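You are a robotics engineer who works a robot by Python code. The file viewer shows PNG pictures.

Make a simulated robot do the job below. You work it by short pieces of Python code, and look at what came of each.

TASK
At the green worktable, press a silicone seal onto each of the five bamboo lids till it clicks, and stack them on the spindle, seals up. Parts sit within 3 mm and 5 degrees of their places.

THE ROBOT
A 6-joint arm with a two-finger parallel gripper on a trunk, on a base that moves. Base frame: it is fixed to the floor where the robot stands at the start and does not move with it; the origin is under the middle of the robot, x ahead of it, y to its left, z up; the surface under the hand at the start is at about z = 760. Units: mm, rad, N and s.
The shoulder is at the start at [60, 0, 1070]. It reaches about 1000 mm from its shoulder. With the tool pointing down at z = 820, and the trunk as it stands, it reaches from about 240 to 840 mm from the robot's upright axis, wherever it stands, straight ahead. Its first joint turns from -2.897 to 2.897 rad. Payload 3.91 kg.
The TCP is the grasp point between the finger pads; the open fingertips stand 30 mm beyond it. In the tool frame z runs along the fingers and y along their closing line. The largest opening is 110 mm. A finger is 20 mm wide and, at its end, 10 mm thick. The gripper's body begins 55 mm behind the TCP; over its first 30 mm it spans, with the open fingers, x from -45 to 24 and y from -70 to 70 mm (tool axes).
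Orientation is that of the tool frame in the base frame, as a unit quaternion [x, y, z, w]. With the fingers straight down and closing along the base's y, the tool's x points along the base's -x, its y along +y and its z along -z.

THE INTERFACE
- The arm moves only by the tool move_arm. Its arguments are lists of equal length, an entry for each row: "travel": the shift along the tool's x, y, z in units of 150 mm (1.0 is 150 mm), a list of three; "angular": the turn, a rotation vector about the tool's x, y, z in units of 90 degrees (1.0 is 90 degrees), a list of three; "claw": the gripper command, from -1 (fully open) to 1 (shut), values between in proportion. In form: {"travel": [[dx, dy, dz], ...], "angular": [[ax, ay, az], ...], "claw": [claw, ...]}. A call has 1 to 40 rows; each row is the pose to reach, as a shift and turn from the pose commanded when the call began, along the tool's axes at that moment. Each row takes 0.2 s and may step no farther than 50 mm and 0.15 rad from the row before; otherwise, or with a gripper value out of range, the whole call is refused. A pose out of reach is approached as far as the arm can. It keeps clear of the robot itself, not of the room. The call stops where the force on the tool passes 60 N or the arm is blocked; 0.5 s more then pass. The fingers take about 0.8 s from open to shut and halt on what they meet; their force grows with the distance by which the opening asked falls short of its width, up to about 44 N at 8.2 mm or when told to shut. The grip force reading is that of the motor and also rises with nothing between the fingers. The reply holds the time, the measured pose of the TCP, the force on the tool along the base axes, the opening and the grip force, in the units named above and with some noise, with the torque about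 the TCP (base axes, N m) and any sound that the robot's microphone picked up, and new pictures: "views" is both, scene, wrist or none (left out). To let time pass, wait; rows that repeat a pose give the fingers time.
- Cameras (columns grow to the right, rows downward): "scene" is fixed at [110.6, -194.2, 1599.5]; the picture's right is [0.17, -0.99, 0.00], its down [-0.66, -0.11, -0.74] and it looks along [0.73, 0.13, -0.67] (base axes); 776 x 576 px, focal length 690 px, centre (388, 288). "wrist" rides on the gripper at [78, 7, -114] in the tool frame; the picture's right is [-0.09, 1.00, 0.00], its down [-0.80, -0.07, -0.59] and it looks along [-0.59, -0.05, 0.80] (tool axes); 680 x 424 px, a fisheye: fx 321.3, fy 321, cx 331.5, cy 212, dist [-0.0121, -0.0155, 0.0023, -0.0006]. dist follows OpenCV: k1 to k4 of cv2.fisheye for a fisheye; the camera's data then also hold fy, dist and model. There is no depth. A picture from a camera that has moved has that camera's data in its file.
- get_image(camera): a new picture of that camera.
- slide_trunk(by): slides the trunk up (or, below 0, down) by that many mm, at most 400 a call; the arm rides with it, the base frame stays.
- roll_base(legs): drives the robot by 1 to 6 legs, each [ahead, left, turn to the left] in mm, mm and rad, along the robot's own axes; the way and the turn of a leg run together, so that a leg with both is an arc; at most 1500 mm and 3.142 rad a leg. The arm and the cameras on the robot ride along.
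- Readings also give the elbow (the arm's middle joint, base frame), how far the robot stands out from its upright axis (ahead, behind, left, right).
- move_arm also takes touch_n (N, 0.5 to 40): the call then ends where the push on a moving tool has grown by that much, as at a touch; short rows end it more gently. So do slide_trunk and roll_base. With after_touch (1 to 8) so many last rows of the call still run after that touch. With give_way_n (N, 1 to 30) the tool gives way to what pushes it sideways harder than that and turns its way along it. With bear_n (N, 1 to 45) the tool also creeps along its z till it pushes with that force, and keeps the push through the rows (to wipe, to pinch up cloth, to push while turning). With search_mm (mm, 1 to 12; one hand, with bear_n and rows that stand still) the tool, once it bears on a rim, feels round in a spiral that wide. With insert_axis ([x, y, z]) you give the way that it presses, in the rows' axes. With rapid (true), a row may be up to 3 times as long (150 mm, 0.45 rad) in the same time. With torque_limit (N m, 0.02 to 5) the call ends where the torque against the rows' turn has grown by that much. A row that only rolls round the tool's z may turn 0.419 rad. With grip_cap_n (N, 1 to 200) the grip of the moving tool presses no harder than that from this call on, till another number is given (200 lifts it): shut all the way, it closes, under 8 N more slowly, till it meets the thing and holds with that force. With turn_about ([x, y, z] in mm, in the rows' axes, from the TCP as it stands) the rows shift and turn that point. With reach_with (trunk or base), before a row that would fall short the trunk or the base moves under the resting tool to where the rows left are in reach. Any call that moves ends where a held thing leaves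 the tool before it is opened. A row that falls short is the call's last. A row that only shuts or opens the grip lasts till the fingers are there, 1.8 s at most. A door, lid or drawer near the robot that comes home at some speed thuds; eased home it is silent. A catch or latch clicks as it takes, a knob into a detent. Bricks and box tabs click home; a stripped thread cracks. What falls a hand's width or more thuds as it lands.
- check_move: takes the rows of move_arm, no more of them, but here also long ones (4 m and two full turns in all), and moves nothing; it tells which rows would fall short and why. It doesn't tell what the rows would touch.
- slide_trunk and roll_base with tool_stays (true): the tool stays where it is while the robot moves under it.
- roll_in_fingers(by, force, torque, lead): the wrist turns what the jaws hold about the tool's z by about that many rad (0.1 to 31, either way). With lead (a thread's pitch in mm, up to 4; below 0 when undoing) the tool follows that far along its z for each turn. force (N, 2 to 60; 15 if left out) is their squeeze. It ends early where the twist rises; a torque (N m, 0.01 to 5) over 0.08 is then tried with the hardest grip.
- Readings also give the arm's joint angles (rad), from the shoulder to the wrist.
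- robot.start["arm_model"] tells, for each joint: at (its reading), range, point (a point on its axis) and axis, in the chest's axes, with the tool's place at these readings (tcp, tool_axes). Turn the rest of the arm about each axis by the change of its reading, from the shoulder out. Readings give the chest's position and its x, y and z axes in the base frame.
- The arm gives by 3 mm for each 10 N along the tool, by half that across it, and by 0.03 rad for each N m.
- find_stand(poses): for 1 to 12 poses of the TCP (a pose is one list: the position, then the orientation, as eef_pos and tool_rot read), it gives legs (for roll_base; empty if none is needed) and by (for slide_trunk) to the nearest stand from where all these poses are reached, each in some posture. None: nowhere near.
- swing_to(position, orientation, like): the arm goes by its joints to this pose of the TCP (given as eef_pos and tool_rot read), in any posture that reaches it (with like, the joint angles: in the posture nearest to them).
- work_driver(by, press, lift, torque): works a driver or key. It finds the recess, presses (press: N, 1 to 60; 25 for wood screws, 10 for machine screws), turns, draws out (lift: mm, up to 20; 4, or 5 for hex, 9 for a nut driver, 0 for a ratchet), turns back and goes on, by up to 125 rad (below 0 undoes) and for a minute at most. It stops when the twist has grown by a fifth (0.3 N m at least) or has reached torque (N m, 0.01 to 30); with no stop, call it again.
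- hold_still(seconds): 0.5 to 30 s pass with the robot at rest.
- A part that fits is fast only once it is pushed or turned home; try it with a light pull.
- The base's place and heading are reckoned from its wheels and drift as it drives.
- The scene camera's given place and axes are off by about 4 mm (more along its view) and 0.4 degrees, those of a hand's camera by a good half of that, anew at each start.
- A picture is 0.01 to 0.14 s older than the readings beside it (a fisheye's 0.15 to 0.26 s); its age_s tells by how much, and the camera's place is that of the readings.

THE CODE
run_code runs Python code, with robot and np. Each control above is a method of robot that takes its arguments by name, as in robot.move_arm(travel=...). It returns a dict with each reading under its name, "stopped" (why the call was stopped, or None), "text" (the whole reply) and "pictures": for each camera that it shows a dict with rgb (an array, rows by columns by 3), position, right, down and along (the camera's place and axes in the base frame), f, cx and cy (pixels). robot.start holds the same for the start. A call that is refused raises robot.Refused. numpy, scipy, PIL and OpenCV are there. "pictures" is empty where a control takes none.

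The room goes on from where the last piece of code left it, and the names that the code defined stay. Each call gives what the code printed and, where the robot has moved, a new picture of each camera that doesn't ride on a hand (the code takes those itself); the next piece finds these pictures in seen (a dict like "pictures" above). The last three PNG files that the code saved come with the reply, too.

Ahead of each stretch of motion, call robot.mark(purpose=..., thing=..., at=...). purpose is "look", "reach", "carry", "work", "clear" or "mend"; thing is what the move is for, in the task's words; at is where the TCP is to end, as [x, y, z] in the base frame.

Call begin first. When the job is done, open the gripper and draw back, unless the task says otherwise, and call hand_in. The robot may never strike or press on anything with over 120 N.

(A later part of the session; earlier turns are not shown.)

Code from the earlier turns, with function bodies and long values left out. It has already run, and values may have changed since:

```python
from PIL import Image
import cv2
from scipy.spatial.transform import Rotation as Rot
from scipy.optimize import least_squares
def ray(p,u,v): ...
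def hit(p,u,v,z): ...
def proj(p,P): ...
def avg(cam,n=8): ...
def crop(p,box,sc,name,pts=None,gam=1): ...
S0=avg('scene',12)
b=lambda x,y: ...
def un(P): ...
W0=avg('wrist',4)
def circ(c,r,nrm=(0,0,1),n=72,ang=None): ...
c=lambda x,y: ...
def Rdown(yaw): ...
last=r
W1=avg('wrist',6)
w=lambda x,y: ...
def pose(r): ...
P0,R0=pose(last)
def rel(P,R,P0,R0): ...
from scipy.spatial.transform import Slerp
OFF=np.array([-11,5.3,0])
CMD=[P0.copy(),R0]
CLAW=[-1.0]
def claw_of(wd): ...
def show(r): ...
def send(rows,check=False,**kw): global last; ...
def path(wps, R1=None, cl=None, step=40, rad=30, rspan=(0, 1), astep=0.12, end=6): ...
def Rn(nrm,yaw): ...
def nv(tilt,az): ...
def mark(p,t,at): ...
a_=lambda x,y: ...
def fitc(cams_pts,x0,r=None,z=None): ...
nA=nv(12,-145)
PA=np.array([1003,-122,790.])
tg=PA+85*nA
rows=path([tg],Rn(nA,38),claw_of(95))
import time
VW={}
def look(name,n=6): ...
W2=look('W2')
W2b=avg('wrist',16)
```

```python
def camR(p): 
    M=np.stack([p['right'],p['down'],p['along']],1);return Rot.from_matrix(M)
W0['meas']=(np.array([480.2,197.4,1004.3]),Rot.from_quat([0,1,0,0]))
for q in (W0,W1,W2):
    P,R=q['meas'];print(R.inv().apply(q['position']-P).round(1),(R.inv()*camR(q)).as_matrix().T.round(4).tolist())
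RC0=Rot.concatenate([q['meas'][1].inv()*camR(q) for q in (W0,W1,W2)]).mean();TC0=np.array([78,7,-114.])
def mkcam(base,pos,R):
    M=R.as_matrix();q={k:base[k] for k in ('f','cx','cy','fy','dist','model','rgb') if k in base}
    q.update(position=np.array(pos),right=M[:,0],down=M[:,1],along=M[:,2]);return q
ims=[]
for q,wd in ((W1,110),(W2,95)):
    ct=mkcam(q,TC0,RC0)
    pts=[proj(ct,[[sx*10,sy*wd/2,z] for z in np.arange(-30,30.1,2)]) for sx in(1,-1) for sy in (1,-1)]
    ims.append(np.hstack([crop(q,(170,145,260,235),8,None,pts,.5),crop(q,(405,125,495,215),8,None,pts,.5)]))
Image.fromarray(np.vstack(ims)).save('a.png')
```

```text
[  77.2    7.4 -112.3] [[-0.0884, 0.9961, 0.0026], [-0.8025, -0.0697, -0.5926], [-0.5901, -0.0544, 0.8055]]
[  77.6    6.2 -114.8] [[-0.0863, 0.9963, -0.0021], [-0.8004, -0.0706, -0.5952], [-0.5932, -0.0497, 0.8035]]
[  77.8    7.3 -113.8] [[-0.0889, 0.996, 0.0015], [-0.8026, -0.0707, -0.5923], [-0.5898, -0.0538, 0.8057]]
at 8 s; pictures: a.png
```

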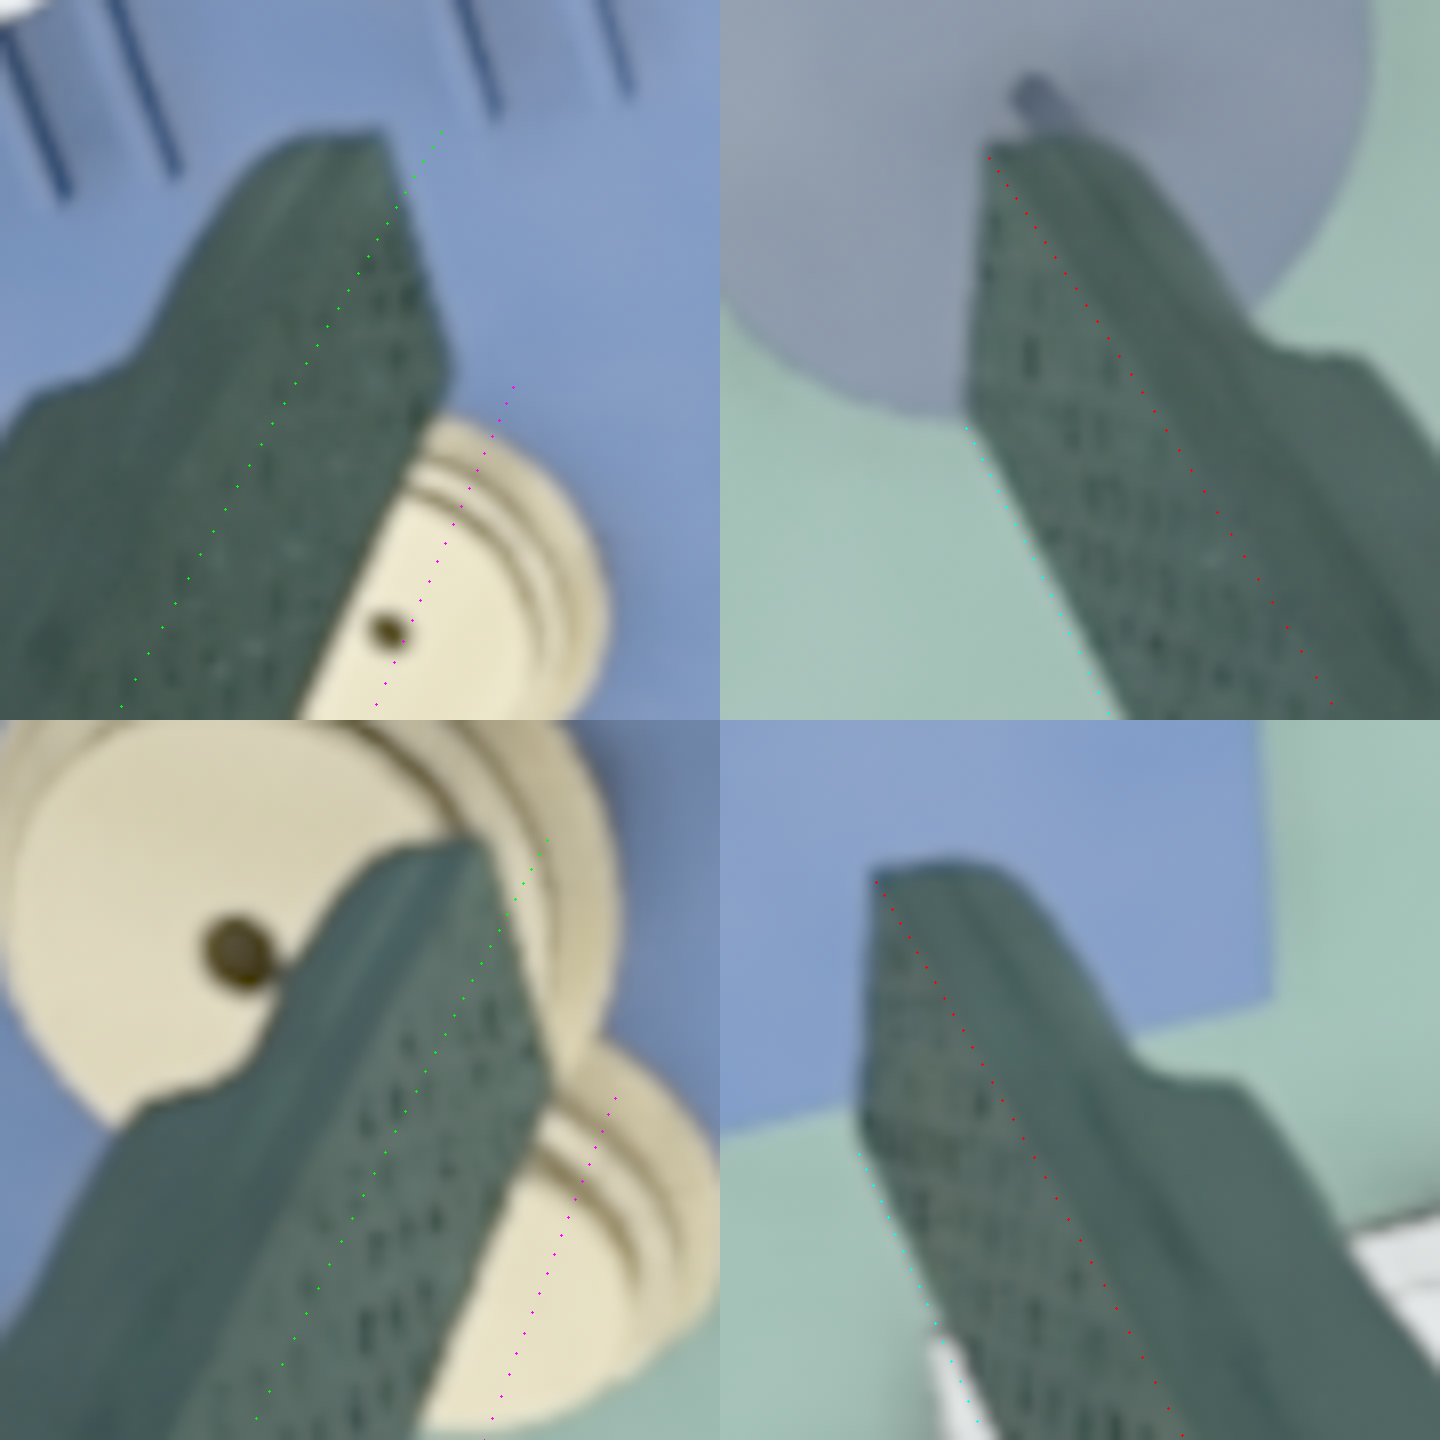

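```python
from scipy.ndimage import map_coordinates, gaussian_filter
S0c=dict(S0);S0c['position']=S0['position']+OFF
z9=lambda x,y:(275+x/9-.5,60+y/9-.5)
z5=lambda x,y:(x/5-.5,y/5-.5)
y5=lambda x,y:(20+x/5-.5,50+y/5-.5)
def tri(obs):
    A=np.zeros((3,3));B=np.zeros(3)
    for p,q in obs:
        d=ray(p,*q);M=np.eye(3)-np.outer(d,d);A+=M;B+=M@p['position']
    X=np.linalg.solve(A,B);return X,[(proj(p,X)[0]-q).round(1) for p,q in obs]
print('A',tri([(W2,z9(526,596)),(W1,y5(992,869)),(S0c,a_(485,886))]))
print('B',tri([(W2,z9(581,1161)),(S0c,a_(304,699))]))
print('C',tri([(W2,z5(999,870)),(S0c,a_(903,600))]))
print('b4',tri([(W2,w(252,501)),(W1,y5(404,1073)),(S0c,a_(1277,68))]))
print('b1',tri([(W2,w(948,320)),(S0c,b(338,468))]))
print('b2',tri([(W1,y5(1184,49)),(S0c,(405+545/7-.5,230+1098/7-.5))]))
# manual lid edge points: (view, object, circle, pts)
OBS=[]
def add(v,o,c,pts,f,wt=1): OBS.append((v,o,c,np.array([f(*q) for q in pts]),wt))
add('W2','A','top',[(530,270),(350,315),(230,415),(183,570),(215,725),(700,305),(830,425),(880,590),(830,755),(550,915),(430,895),(670,892)],z9)
add('W2','A','hole',[(463,598),(588,596),(527,539),(527,654)],z9)
add('W2','A','fl',[(535,88),(300,150),(150,295),(82,510),(135,710),(260,840),(760,148),(920,300),(985,510),(945,680),(850,800)],z9)
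add('W2','A','d2',[(530,177),(350,218),(710,215),(230,305)],z9)
add('W2','A','d1',[(530,243),(400,267),(660,262)],z9)
add('W2','B','top',[(570,935),(400,990),(300,1150),(350,1280),(570,1358),(800,1285),(860,1150),(780,985)],z9)
add('W2','B','hole',[(528,1162),(633,1160),(581,1122),(581,1199)],z9)
add('W2','B','fl',[(197,1040),(230,905),(235,1160),(955,1030),(915,890),(925,1140)],z9)
add('W2','B','d2',[(290,970),(350,908),(830,930),(780,888)],z9)
add('W2','B','d1',[(345,985),(430,925),(720,918),(810,975)],z9)
add('W2','C','hole',[(975,868),(999,845),(1000,896)],z5)
add('W2','C','fl',[(1010,625),(890,680),(837,800),(865,915),(1160,685),(1238,830)],z5)
add('W2','C','top',[(995,715),(895,755),(857,850),(885,945),(1100,765)],z5)
add('S','B','top',[(165,705),(200,765),(310,800),(410,765),(446,700),(400,632),(300,605),(210,632)],a_)
add('S','A','top',[(340,880),(385,965),(500,1002),(600,965),(632,895),(580,808),(475,775),(380,805)],a_)
add('S','C','top',[(765,590),(810,680),(920,718),(1015,680),(1044,610),(995,520),(895,487),(805,515)],a_)
add('S','E','top',[(820,195),(850,228),(925,240),(1030,215),(1076,160),(1040,123),(970,113),(870,137)],a_)
add('S','D','top',[(612,450),(650,515),(720,543),(885,460),(835,390),(740,366),(655,388)],a_)
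add('S','A','fl',[(273,920),(330,1040),(490,1101),(625,1055),(671,960)],a_)
add('S','B','fl',[(108,760),(150,840),(250,886),(498,765)],a_)
add('S','C','fl',[(699,640),(760,755),(915,808),(1040,755),(1081,665)],a_)
add('S','D','fl',[(551,510),(590,583),(680,622)],a_)
add('S','E','fl',[(779,262),(820,312),(930,333),(1070,300),(1135,228)],a_)
add('S','A','d2',[(495,1052),(360,1000),(600,1017)],a_)
add('S','A','d1',[(495,1022),(385,985),(590,988)],a_)
add('S','C','d2',[(915,767),(790,720),(1020,725)],a_)
add('S','C','d1',[(915,738),(810,700),(1010,700)],a_)
add('S','B','d2',[(260,840),(170,795)],a_)
add('S','B','d1',[(300,820),(200,785)],a_)
add('S','E','d2',[(930,286),(830,267),(1060,252)],a_)
add('S','E','d1',[(930,261),(840,243),(1040,232)],a_)
for o,(x,y) in dict(A=(485,886),B=(304,699),C=(903,600),D=(744,452),E=(948,175)).items(): add('S',o,'ctr',[(x,y)],a_,2)
add('W1','A','ctr',[(992,869)],y5,2)
add('W1','A','fl',[(1030,738),(1105,785),(1130,860),(1100,925)],y5)
add('W1','C','fl',[(680,785),(615,820),(597,880)],y5)
add('W1','B','fl',[(1140,995),(1115,950)],y5)
PAR={'S':np.r_[OFF,0,0,0],'M':np.zeros(6),'W1':np.zeros(6),'W2':np.zeros(6),
 'A':np.array([1003,-122,790,-.17,-.12]),'B':np.array([1053,-83,785,0,0.]),'C':np.array([1094,-189,790,-.17,-.12]),'D':np.array([1140,-155,785,0,0.]),'E':np.array([1235,-187,785,.12,.2]),
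 'top':np.array([25.5,0]),'hole':np.array([4.5,0]),'fl':np.array([35.5,-14]),'d1':np.array([26,-4.]),'d2':np.array([30,-8.]),'pad':np.array([2.])}
PRI={'S':(np.r_[OFF,0,0,0],np.r_[8,8,8,.01,.01,.01]),'M':(np.zeros(6),np.r_[2,2,2.5,.005,.005,.005]),
 'top':(np.array([25.5,0]),np.array([9,.001])),'hole':(np.array([4.5,0]),np.array([9,.001])),
 'B':(PAR['B'].copy(),np.r_[99,99,99,.005,.005]),'D':(PAR['D'].copy(),np.r_[99,99,99,.005,.005])}
VSIG=np.r_[.5,.5,.5,.0015,.0015,.0015]
FING=[(110,1,-1,(170+384/8-.5,145+126/8-.5)),(110,-1,-1,(170+459/8-.5,145+382/8-.5)),(110,1,1,(405+264/8-.5,125+141/8-.5)),(110,-1,1,(405+244/8-.5,125+410/8-.5)),
      (95,1,-1,(170+484/8-.5,145+113/8-.5)),(95,-1,-1,(170+556/8-.5,145+370/8-.5)),(95,1,1,(405+150/8-.5,125+145/8-.5)),(95,-1,1,(405+138/8-.5,125+415/8-.5))]
VW['S']=S0
def cam(v,P=None):
    P=P or PAR;q=VW[v]
    if v[0]=='S':
        x=P['S'];return mkcam(q,q['position']+x[:3],Rot.from_rotvec(x[3:])*camR(q))
    x=P.get(v,np.zeros(6));m=P['M'];R=Rot.from_rotvec(x[3:])*camR(q)
    return mkcam(q,q['position']+x[:3]+R.apply(m[:3]),R*Rot.from_rotvec(m[3:]))
def camT(q,P=None):
    m=(P or PAR)['M'];return mkcam(q,TC0+RC0.apply(m[:3]),RC0*Rot.from_rotvec(m[3:]))
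def toolof(q):
    R=camR(q)*RC0.inv();return q['position']-R.apply(TC0),R
def crays(p,pts):
    if p.get('model')=='fisheye':
        K=np.array([[p['f'],0,p['cx']],[0,p['fy'],p['cy']],[0,0,1.]])
        xy=cv2.fisheye.undistortPoints(np.array(pts,float)[None],K,np.array(p['dist'],float))[0]
    else: xy=(np.array(pts)-[p['cx'],p['cy']])/p['f']
    return np.outer(xy[:,0],p['right'])+np.outer(xy[:,1],p['down'])+p['along']
def nof(x): 
    n=np.array([x[3],x[4],1.]);return n/np.linalg.norm(n)
def cres(p,x,sh,pts):
    n=nof(x);c=x[:3]+sh[1]*n;d=crays(p,pts);o=p['position']
    X=o+d*(((c-o)@n)/(d@n))[:,None]-c;rr=np.linalg.norm(X,axis=1);e=X/rr[:,None]
    Q=c+sh[0]*e;a=proj(p,Q);t=proj(p,Q+.1*np.cross(n,e))-a;t/=np.linalg.norm(t,axis=1)[:,None]
    dd=pts-a;return dd[:,0]*t[:,1]-dd[:,1]*t[:,0]
PTS=[('W2','b4',w(252,501)),('W1','b4',y5(404,1073)),('S','b4',a_(1277,68)),('W2','b1',w(948,320)),('S','b1',b(338,468)),('W1','b2',y5(1184,49)),('S','b2',(405+545/7-.5,230+1098/7-.5)),('W1','b3',y5(77,461)),('S','b3',b(1418,348))]
PAR.update(b1=np.array([975,5,764.]),b2=np.array([805,-216,764.]),b3=np.array([1144,-472,764.]),b4=np.array([1313,-253,764.]))
EXTRA=[lambda P:[(P[k][2]-P['b1'][2])/.3 for k in('b2','b3','b4')]+[(P['B'][2]-P['D'][2])/.3]]
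def solve(free=None,verbose=True):
    keys=list(free or PAR.keys());ix=np.cumsum([0]+[len(PAR[k]) for k in keys]);ks=set(keys)
    obs=[o for o in OBS if free is None or o[0] in ks or o[1] in ks]
    def unpack(x):
        P=dict(PAR);P.update({k:x[ix[i]:ix[i+1]] for i,k in enumerate(keys)});return P
    def res(x):
        P=unpack(x);C={};out=[]
        def gc(v):
            if v not in C: C[v]=cam(v,P)
            return C[v]
        for v,o,c,pts,wt in obs:
            if c=='ctr': out.append((proj(gc(v),P[o][:3])-pts).ravel()*wt/.4)
            elif callable(c): out.append(c(gc(v),P[o],P,pts)*wt/.4)
            else: out.append(cres(gc(v),P[o],P[c],pts)*wt/.4)
        if free is None:
            for v,o,q in PTS: out.append((proj(gc(v),P[o])[0]-q)/.6)
            ct=camT(W1,P)
            out.append((proj(ct,[[10*sx,sy*(wd/2+P['pad'][0]),30] for wd,sx,sy,q in FING])-np.array([f[3] for f in FING])).ravel()/1.0)
        for e in EXTRA: out.append(np.array(e(P)))
        for k in keys:
            if k in PRI: out.append((P[k]-PRI[k][0])/PRI[k][1])
            elif k[0]=='W': out.append(P[k]/VSIG)
        return np.concatenate(out)
    f=least_squares(res,np.concatenate([PAR[k] for k in keys]),loss='soft_l1',f_scale=2,x_scale='jac',max_nfev=25)
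    PAR.update(unpack(f.x));sd=np.sqrt(np.diag(np.linalg.pinv(f.jac.T@f.jac,rcond=1e-15)))
    print('rms',np.sqrt(np.mean(f.fun**2)).round(2))
    for i,k in enumerate(keys):
        if verbose is not True and k not in verbose: continue
        x=PAR[k];s=sd[ix[i]:ix[i+1]]
        if len(x)==5: print(k,x[:3].round(1),'tilt %.1f az %.0f'%(np.degrees(np.arctan(np.hypot(x[3],x[4]))),np.degrees(np.arctan2(x[4],x[3]))),'sd',s[:3].round(1),np.degrees(s[3:]).round(1))
        elif len(x)==6: print(k,x[:3].round(1),np.degrees(x[3:]).round(2))
        else: print(k,x.round(2),s.round(1))
t=time.time();solve();print(time.time()-t)
```

```text
A (array([1001.24276958, -122.33604577,  792.05089593]), [array([0.2, 1. ]), array([ 0.3, -0.5]), array([ 0.2, -0.1])])
B (array([1051.68240255,  -83.40617506,  786.17138843]), [array([0.1, 0.7]), array([0.1, 0.3])])
C (array([1081.83959784, -188.50711872,  800.31904098]), [array([0.2, 0.1]), array([0., 0.])])
b4 (array([1314.50181807, -251.52703348,  764.36906736]), [array([0.1, 0.4]), array([-0.2, -0.7]), array([-0.4, -0.2])])
b1 (array([972.15113253,   5.03210504, 766.3847949 ]), [array([-0. , -0.2]), array([-0.1, -0.1])])
b2 (array([ 805.5554255 , -216.42417795,  763.36448456]), [array([0.4, 0.3]), array([0.3, 0. ])])
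rms 0.69
S [-2.   1.6 -2.2] [0.12 0.22 0.26]
M [ 1.9  1.3 -0.2] [0.13 0.07 0.13]
W1 [-0.1  0.   0.1] [ 0.02  0.03 -0.04]
W2 [ 0.1 -0.  -0.1] [-0.04 -0.01  0.03]
A [ 999.6 -120.5  793.1] tilt 11.2 az -141 sd [1.4 1.  2.1] [0.5 0.5]
B [1049.5  -82.3  787.6] tilt 0.4 az -153 sd [1.6 1.2 2.2] [0.3 0.3]
C [1087.8 -186.1  794.4] tilt 18.2 az -156 sd [2.  1.  2.3] [0.8 0.9]
D [1134.5 -153.4  787.6] tilt 0.1 az 158 sd [2.2 1.1 2.2] [0.3 0.3]
E [1235.6 -184.5  782.7] tilt 13.6 az 60 sd [13.   1.3  9.6] [1.1 1.1]
top [25.59  0.  ] [0.2 0. ]
hole [ 4.58 -0.  ] [0.1 0. ]
fl [ 35.25 -15.  ] [0.2 0.3]
d1 [26.07 -5.14] [0.3 0.6]
d2 [30.2  -7.52] [0.3 0.5]
pad [2.08] [0.6]
b1 [970.54   5.58 768.8 ] [1.6 1.9 2.6]
b2 [ 802.27 -214.62  768.83] [1.3 1.1 2.6]
b3 [1134.45 -467.12  768.79] [3.4 2.1 2.6]
b4 [1303.57 -248.34  768.8 ] [4.3 1.5 2.6]
2.5507874488830566
at 8 s; pictures: none, as the robot has not moved
```

```python
def sync(q):
    P,R=toolof(q);print('sync',(P-CMD[0]).round(1),np.degrees((R*CMD[1].inv()).as_rotvec()).round(2));CMD[0]=P;CMD[1]=R
sync(W2)
nA=nof(PAR['A']);gA=PAR['A'][:3]+(30-18)*nA
mark('reach','bamboo lid',gA)
r=send(path([gA+40*nA,gA],Rn(nA,39),claw_of(84),step=25,end=4))
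W3=look('W3');sync(W3)
def lidpts(v,o,cs=('top','hole','fl','d1','d2')):
    x=PAR[o];n=nof(x);return [proj(cam(v),circ(x[:3]+PAR[c][1]*n,PAR[c][0],n)) for c in cs]
crop(W3,(210,70,460,260),6,'a.png',lidpts('W3','A')+[[]]+lidpts('W3','B'),gam=.7)
crop(W3,(0,0,680,424),2,'b.png')
```

```text
sync [-0.3 -0.6  2.6] [-0.05 -0.01  0.08]
{'stopped': None, 'time': 9.3, 'eef_pos': [995.8, -121.6, 803.2], 'tool_rot': [-0.333, 0.937, 0.035, 0.095], 'contact_force': [-1.6, 0.3, 0.0], 'wrist_torque': [0.01, 0.0, 0.0], 'width': 84.4, 'gripper_force': 0.1}
    ["joints allow a turn about the tool's z of: [2.443, -3.491]"]
meas-cmd [-2.   0.4 -1.7] [ 0.33 -0.28  0.14]
sync [-0.2  1.4  0.9] [ 0.42 -0.28  0.05]
at 9 s; pictures: scene, a.png, b.png
```

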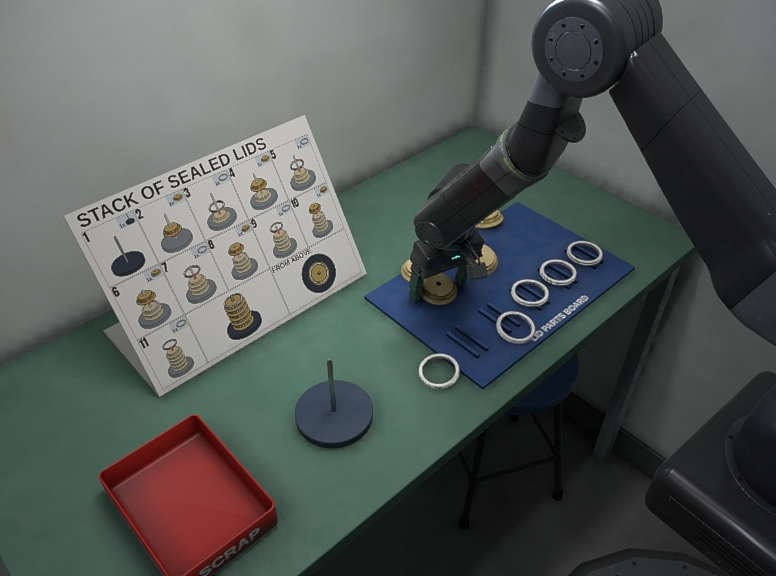

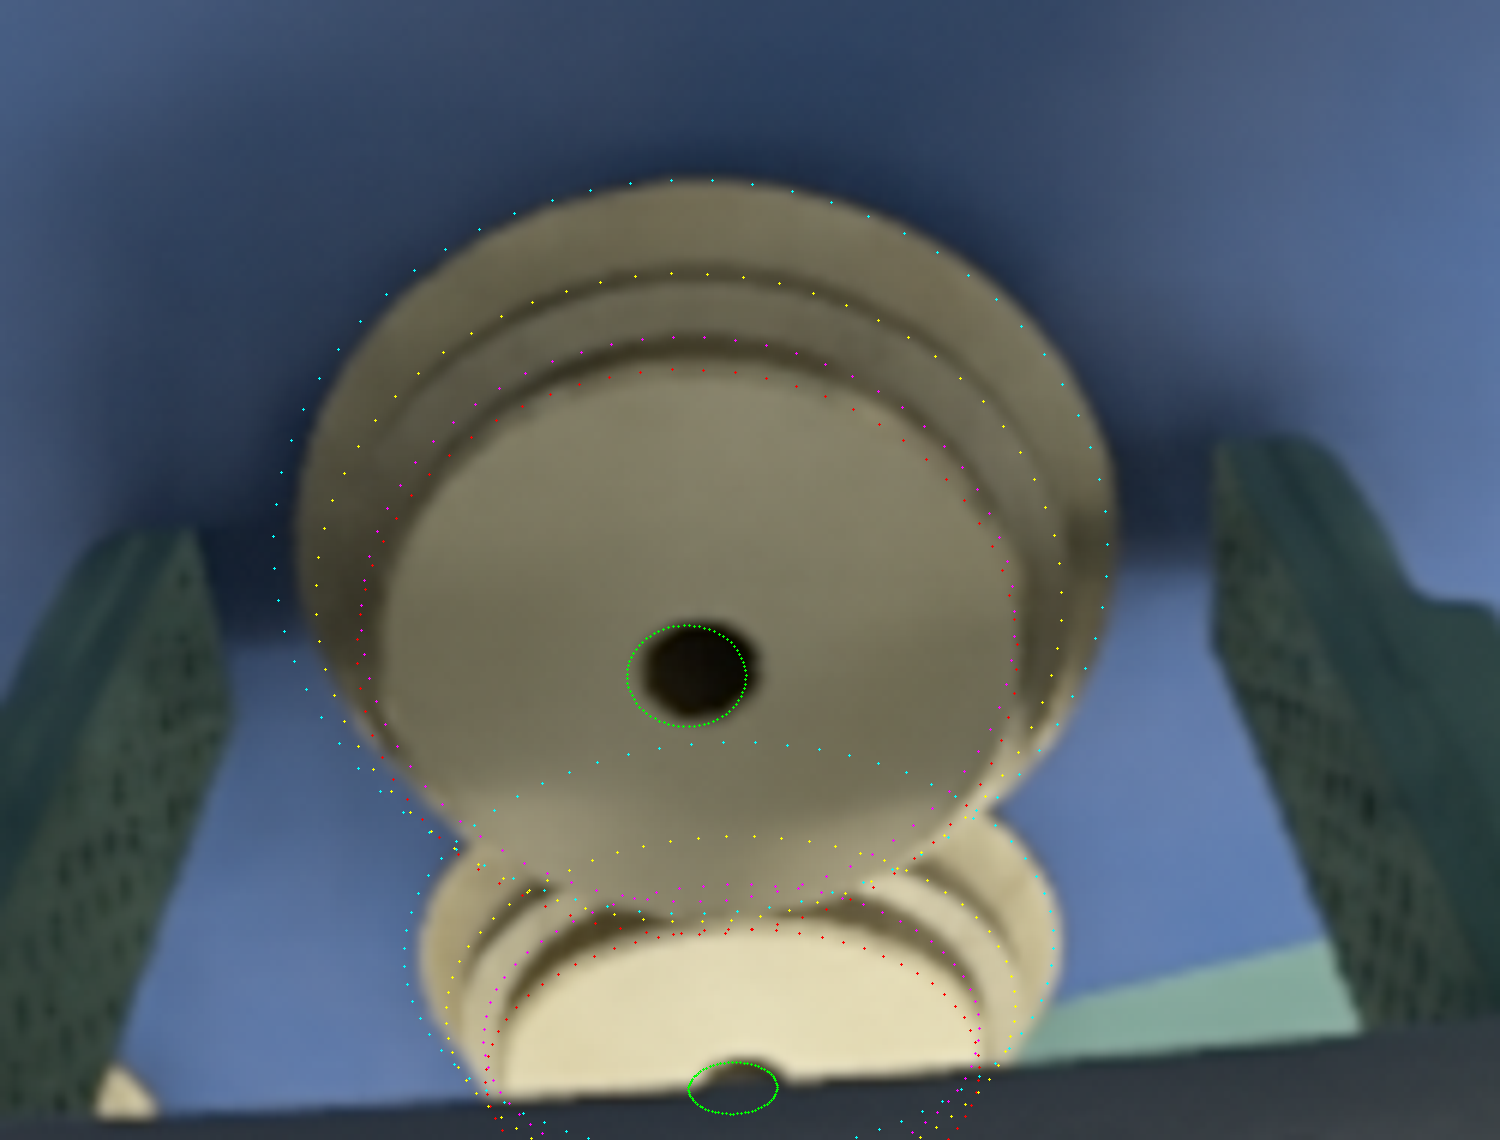

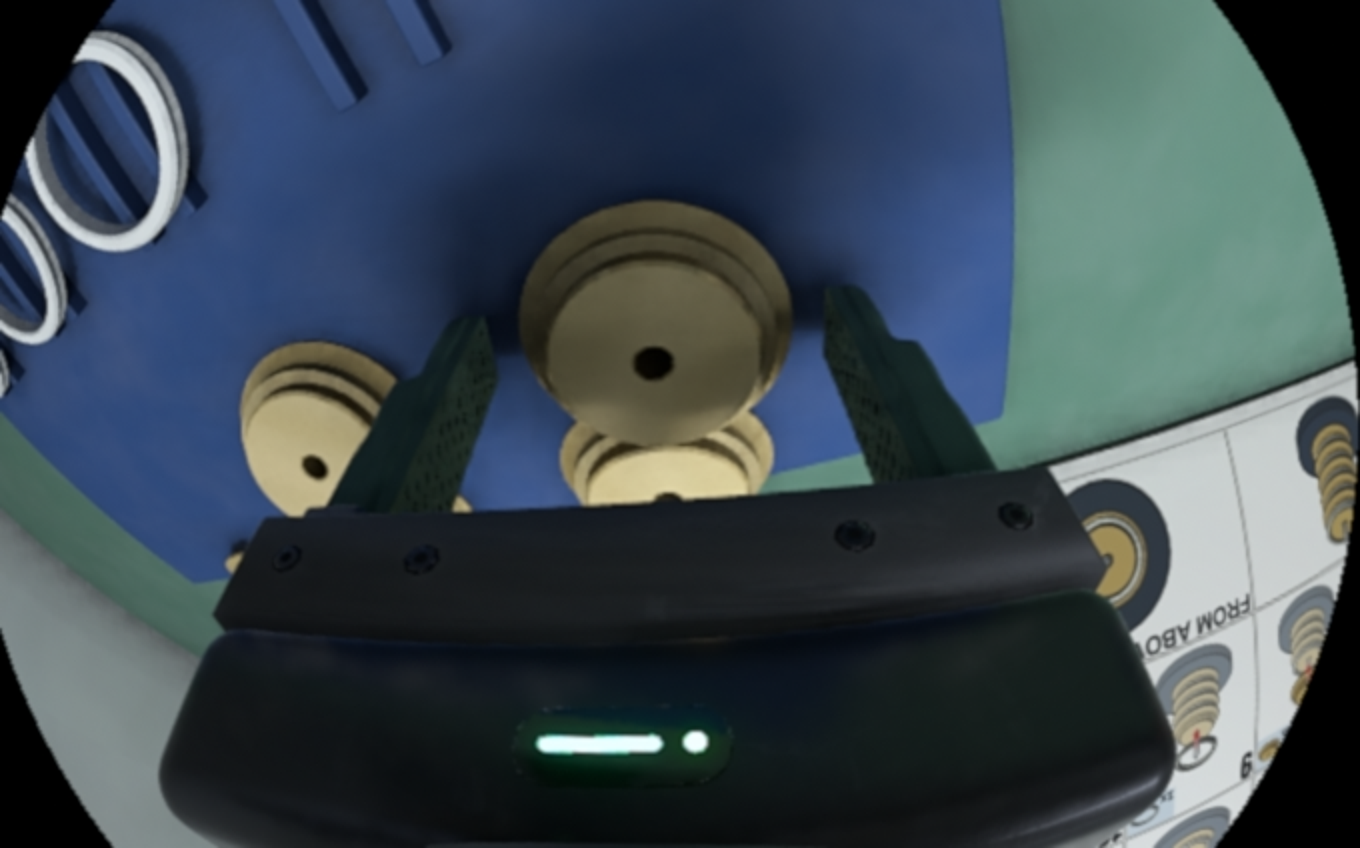

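```python
def blend(q):
    if q.get('bl'): return
    P,R=toolof(q);Pm,Rm=q['meas'];P=(P+Pm)/2;R=Rot.concatenate([R,Rm]).mean()
    c=mkcam(q,P+R.apply(TC0),R*RC0)
    for k in('position','right','down','along'): q[k]=c[k]
    q['bl']=1
for q in (W1,W2,W3): blend(q)
VSIG=np.r_[.7,.7,.7,.002,.002,.002]
def chan(p,k):
    a=p['rgb']
    if k=='y': return np.sqrt(np.clip(a[...,0],0,255))*16   # red: bamboo / white against blue / green
    if k=='g': return a.mean(2)
    if k=='r': return a[...,0]
    if k=='rb': return a[...,0]-a[...,2]
    if k=='gb': return a[...,1]-a[...,2]
def fingermask(q,pts):
    ct=camT(q);wd=q['width'];m=np.zeros((424,680),np.uint8)
    for sy in(1,-1):
        for (z0,z1,t) in((-10,30.5,11),(-55,2,17)):
            pp=proj(ct,[[x,sy*(wd/2+y),z] for x in(-11,11) for y in(.8,t+2) for z in np.linspace(z0,z1,4)])
            cv2.fillConvexPoly(m,cv2.convexHull(pp.round().astype(np.int32)),1)
    cv2.fillPoly(m,[np.array([[100,254],[200,254],[330,249],[430,240],[540,228],[600,424],[70,424]])],1)
    u=np.round(pts).astype(int);ok=(u[:,0]>3)&(u[:,0]<676)&(u[:,1]>3)&(u[:,1]<420)&(np.hypot(u[:,0]-333,u[:,1]-212)<338)
    ok[ok]=m[u[ok,1],u[ok,0]]==0;return ok
def edges(v,a,nr,ch,pol,rng=3,thr=6):
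    I=gaussian_filter(chan(VW[v],ch),.6);s=np.arange(-rng,rng+.01,.1);out=[]
    for q,e in zip(a,nr):
        pp=q+np.outer(s,e);val=map_coordinates(I,[pp[:,1],pp[:,0]],order=1,mode='nearest')
        g=gaussian_filter(np.gradient(val,s)*pol,5,mode='nearest');i=g.argmax()
        if g[i]>thr and 2<i<len(s)-3: out.append(pp[i])
    return np.array(out).reshape(-1,2)
def cedge(v,x,sh,ch,pol,rng=3,thr=6,side=None,n=48):
    p=cam(v);nn=nof(x);c=x[:3]+sh[1]*nn;Q=circ(c,sh[0],nn,n)
    if side is not None:
        tc=p['position']-c;tc-=nn*(tc@nn);tc/=np.linalg.norm(tc);cs=(Q-c)@tc/sh[0];Q=Q[(cs>=side[0])&(cs<=side[1])]
    a=proj(p,Q);t=proj(p,Q+.01*np.cross(nn,Q-c))-a;nr=np.stack([t[:,1],-t[:,0]],1);nr/=np.linalg.norm(nr,axis=1)[:,None]
    nr*=np.sign(((proj(p,c+(Q-c)*1.01)-a)*nr).sum(1))[:,None]
    if v[0]!='S':
        ok=fingermask(VW[v],a);a=a[ok];nr=nr[ok]
    return edges(v,a,nr,ch,pol,rng,thr)
def drop(v,o): OBS[:]=[x for x in OBS if not(x[0]==v and x[1]==o)]
def autolid(v,o,rng=3,far=True):
    drop(v,o);PAR.setdefault(v,np.zeros(6));x=PAR[o];out=[]
    L=[('hole',cedge(v,x,PAR['hole'],'r',1,rng,n=12)),('fl',cedge(v,x,PAR['fl'],'r',-1,rng,side=(-.25,1),n=36)),('top',cedge(v,x,PAR['top'],'r',-1,min(rng,3),side=(.6,1),n=36))]
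    if far: L.append(('top',cedge(v,x,PAR['top'],'rb',-1,rng,side=(-1,-.9),n=36,thr=10)))
    for c,p in L:
        if len(p): OBS.append((v,o,c,p,1))
        out.append(p)
    return out
W1['width']=110
z6=lambda x,y:(210+x/6-.5,70+y/6-.5)
FING+=[(84.2,1,-1,z6(193,527)),(84.2,-1,-1,z6(235,722)),(84.2,1,1,z6(1214,440)),(84.2,-1,1,z6(1211,645))]
PTS+=[('W3','b1',w(1002,417)),('W3','b4',w(194,583))]
for it in range(2):
    pts=autolid('W3','A',5 if it==0 else 2,False)+autolid('W3','B',4 if it==0 else 2,False)+autolid('W3','C',4 if it==0 else 2)
    OBS[:]=[x for x in OBS if not(x[0]=='W3' and x[1]=='B')]
    add('W3','B','fl',[(418,950),(440,875),(440,1030),(1063,935),(1030,850),(1050,1000)],z6)
    add('W3','B','top',[(505,1060),(560,975),(650,935),(850,930),(940,980)],z6)
    autolid('W2','A',2,False);autolid('W2','C',2)
    solve(verbose=it==1 or [])
crop(W3,(100,70,460,270),4,'a.png',pts,gam=.7)
def tool(v):
    q=VW[v];x=PAR.get(v,np.zeros(6));R=Rot.from_rotvec(x[3:])*camR(q)*RC0.inv();return q['position']+x[:3]-R.apply(TC0),R
def intool(v,o):
    P,R=tool(v);return R.inv().apply(PAR[o][:3]-P),R.inv().apply(nof(PAR[o]))
print(intool('W3','A'),tool('W3')[0],W3['cmd'][0],tool('W2')[0],W2['cmd'][0])
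```

```text
rms 0.65
rms 0.71
S [-4.7  1.9 -0.7] [0.07 0.26 0.32]
M [1.6 1.3 0.5] [0.16 0.19 0.14]
W1 [-0.4  0.3  0.2] [ 0.05  0.04 -0.01]
W2 [ 0.   0.4 -1.1] [-0.09  0.07  0.06]
A [1000.7 -119.5  789.3] tilt 9.6 az -132 sd [1.2 0.9 1.8] [0.5 0.4]
B [1050.4  -80.9  784.5] tilt 0.5 az -148 sd [1.4 1.1 1.9] [0.3 0.2]
C [1089.  -185.4  791.4] tilt 17.3 az -156 sd [1.6 0.9 1.9] [0.5 0.5]
D [1135.7 -152.4  784.5] tilt 0.1 az 157 sd [1.9 1.1 1.9] [0.3 0.3]
E [1235.6 -183.5  780.8] tilt 13.8 az 61 sd [12.9  1.2  9.5] [1.1 1.1]
top [25.76 -0.  ] [0.2 0. ]
hole [4.51 0.  ] [0.1 0. ]
fl [ 35.47 -14.48] [0.2 0.2]
d1 [26.34 -4.82] [0.5 0.8]
d2 [29.67 -8.42] [0.5 0.8]
pad [1.68] [0.5]
b1 [970.57   7.24 766.15] [1.3 1.7 2.1]
b2 [ 801.99 -214.33  766.17] [1.2 1.1 2.2]
b3 [1135.56 -467.46  766.14] [3.  2.  2.2]
b4 [1304.65 -247.09  766.14] [3.6 1.5 2.2]
W3 [ 0.3 -0.8  0.8] [ 0.02 -0.06 -0.03]
(array([-0.9579108 , -0.42253712, 16.65379003]), array([-0.03881914, -0.02229465, -0.99899751])) [ 997.13776312 -121.88220586  805.40732955] [ 997.82495813 -122.01826953  804.87718448] [ 988.07494967 -132.44464138  874.5731075 ] [ 988.52354064 -132.13652597  873.14254606]
at 9 s; pictures: a.png
```

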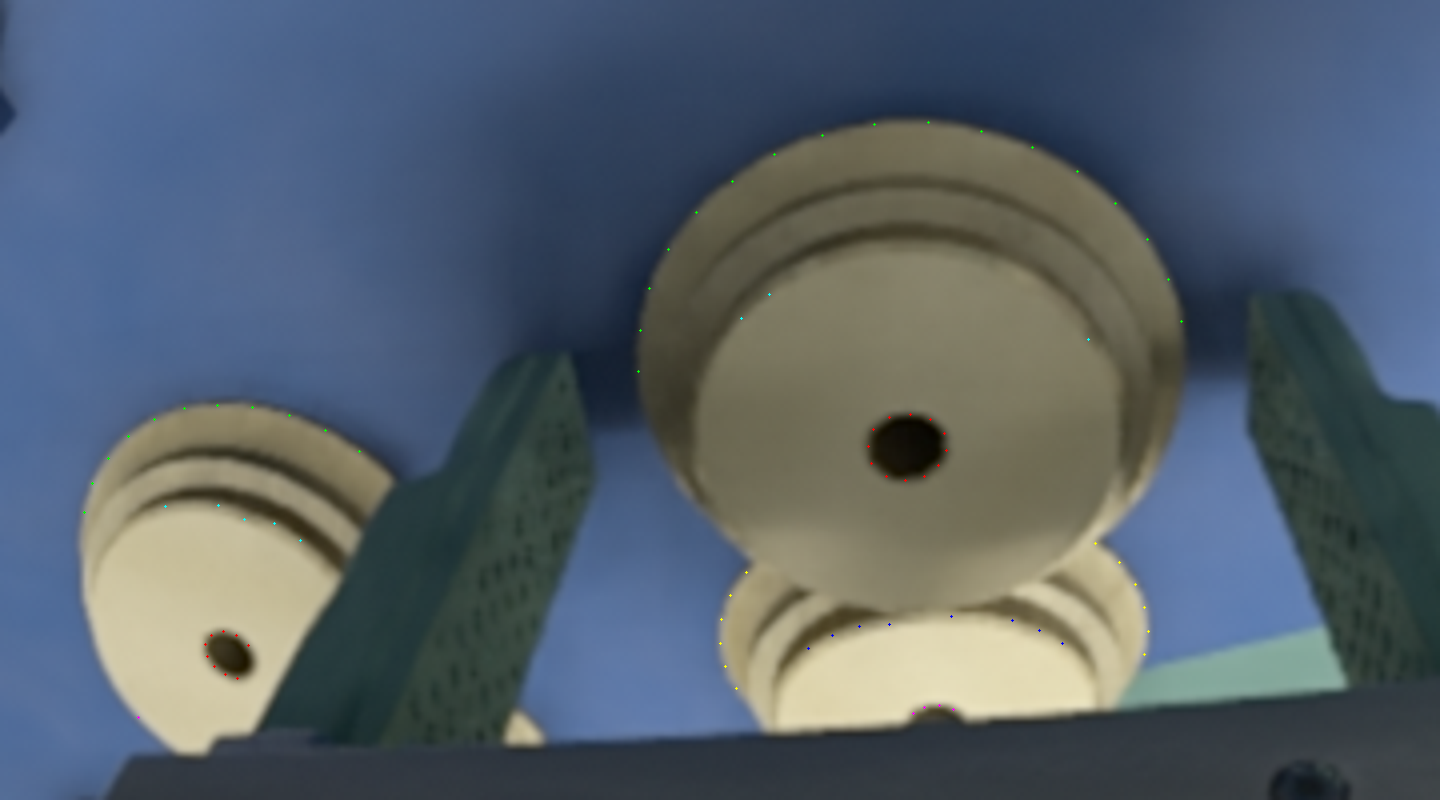

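```python
CMD[0],CMD[1]=tool('W3')
g=CMD[0]+CMD[1].apply([-.9,-.3,4.3])
mark('reach','bamboo lid',g)
r=send([(g,CMD[1],CLAW[0]),(g,CMD[1],1)],grip_cap_n=20)
W4=look('W4');blend(W4)
PAR['Ah']=PAR['A'].copy();PAR['W4']=np.zeros(6)
for rg in(6,2):
    pts=autolid('W4','Ah',rg,False);solve(['Ah'])
print(intool('W4','Ah'))
crop(W4,(210,70,460,260),6,'a.png',pts,gam=.7)
```

```text
{'stopped': None, 'time': 11.1, 'eef_pos': [997.7, -120.8, 799.8], 'tool_rot': [-0.332, 0.938, 0.033, 0.089], 'contact_force': [-0.3, -0.5, -0.6], 'wrist_torque': [-0.01, 0.02, -0.01], 'width': 69.5, 'gripper_force': 17.0}
    ["joints allow a turn about the tool's z of: [2.443, -3.491]"]
meas-cmd [-1.   0.2 -1.6] [-0.5   0.65 -0.07]
rms 0.96
Ah [1000.  -119.6  792.8] tilt 13.3 az -135 sd [0.2 0.1 0.3] [0.4 0.4]
rms 0.66
Ah [ 999.9 -119.6  792.9] tilt 13.4 az -134 sd [0.2 0.1 0.3] [0.4 0.4]
(array([-0.65493356, -0.27636045,  7.4892396 ]), array([ 0.03993727, -0.02316763, -0.99893357]))
at 11 s; pictures: scene, a.png
```

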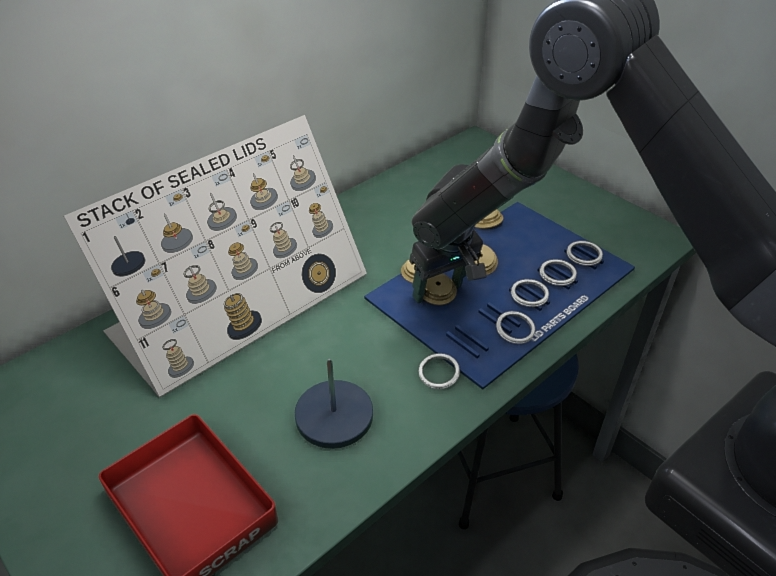

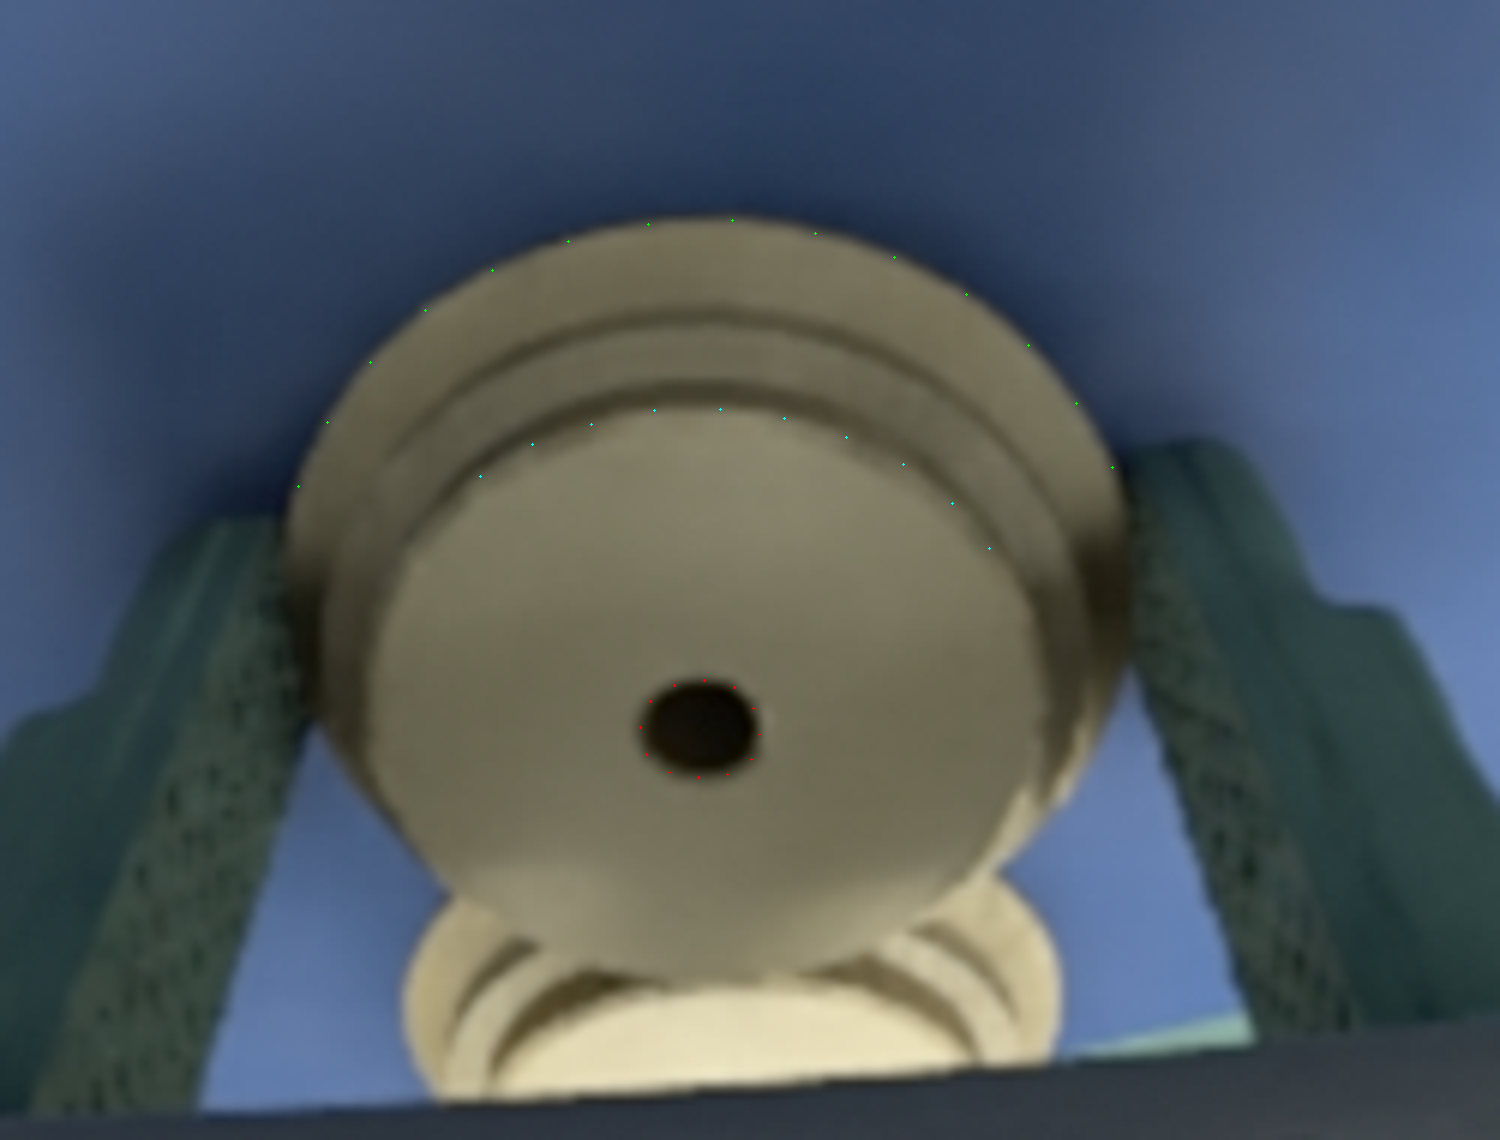

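```python
# undo the last re-sync: the commanded chain is steadier than single readings
Pt,Rt=tool('W3');Pc,Rc=W3['cmd']
CMD[0]=Pc+Rc.apply([-.9,-.3,4.3])+np.array([-.7,.2,-.6]);CMD[1]=Rc
spotA=np.array([971,-127.5,796.])
mark('carry','bamboo lid',spotA)
r=send(path([CMD[0]+13*nA,spotA+[0,0,18],spotA+[0,0,6]],Rdown(42),step=15,rad=10,end=3,rspan=(.15,.9)))
r=send([(spotA+[0,0,d],CMD[1],1) for d in (4,2,1,0,-1,-2,-3,-4,-5)],touch_n=4)
W5=look('W5');blend(W5);print(toolof(W5)[0])
crop(W5,(0,0,680,424),2,'a.png',gam=.7)
```

```text
{'stopped': None, 'time': 12.6, 'eef_pos': [970.4, -127.5, 799.4], 'tool_rot': [-0.359, 0.933, 0.001, -0.002], 'contact_force': [-0.8, -0.7, -0.7], 'wrist_torque': [0.04, -0.04, -0.02], 'width': 69.5, 'gripper_force': 17.4}
    ["joints allow a turn about the tool's z of: [2.618, -3.316]"]
{'stopped': "stopped in row 4: the force on the tool changed by as much as was asked; the commanded pose now lies on the row's line, as far along as the tool got", 'time': 13.9, 'eef_pos': [971.3, -127.8, 798.1], 'tool_rot': [-0.359, 0.933, 0.001, -0.002], 'contact_force': [-0.3, 0.1, 0.5], 'wrist_torque': [0.02, -0.02, 0.04], 'width': 69.5, 'gripper_force': 17.5}
    ["joints allow a turn about the tool's z of: [2.618, -3.316]", "stopped in row 4: the force on the tool changed by as much as was asked; the commanded pose now lies on the row's line, as far along as the tool got"]
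meas-cmd [0. 0. 0.] [0.02 0.26 0.09]
[ 971.60932882 -127.77807861  798.07605673]
at 14 s; pictures: scene, a.png
```

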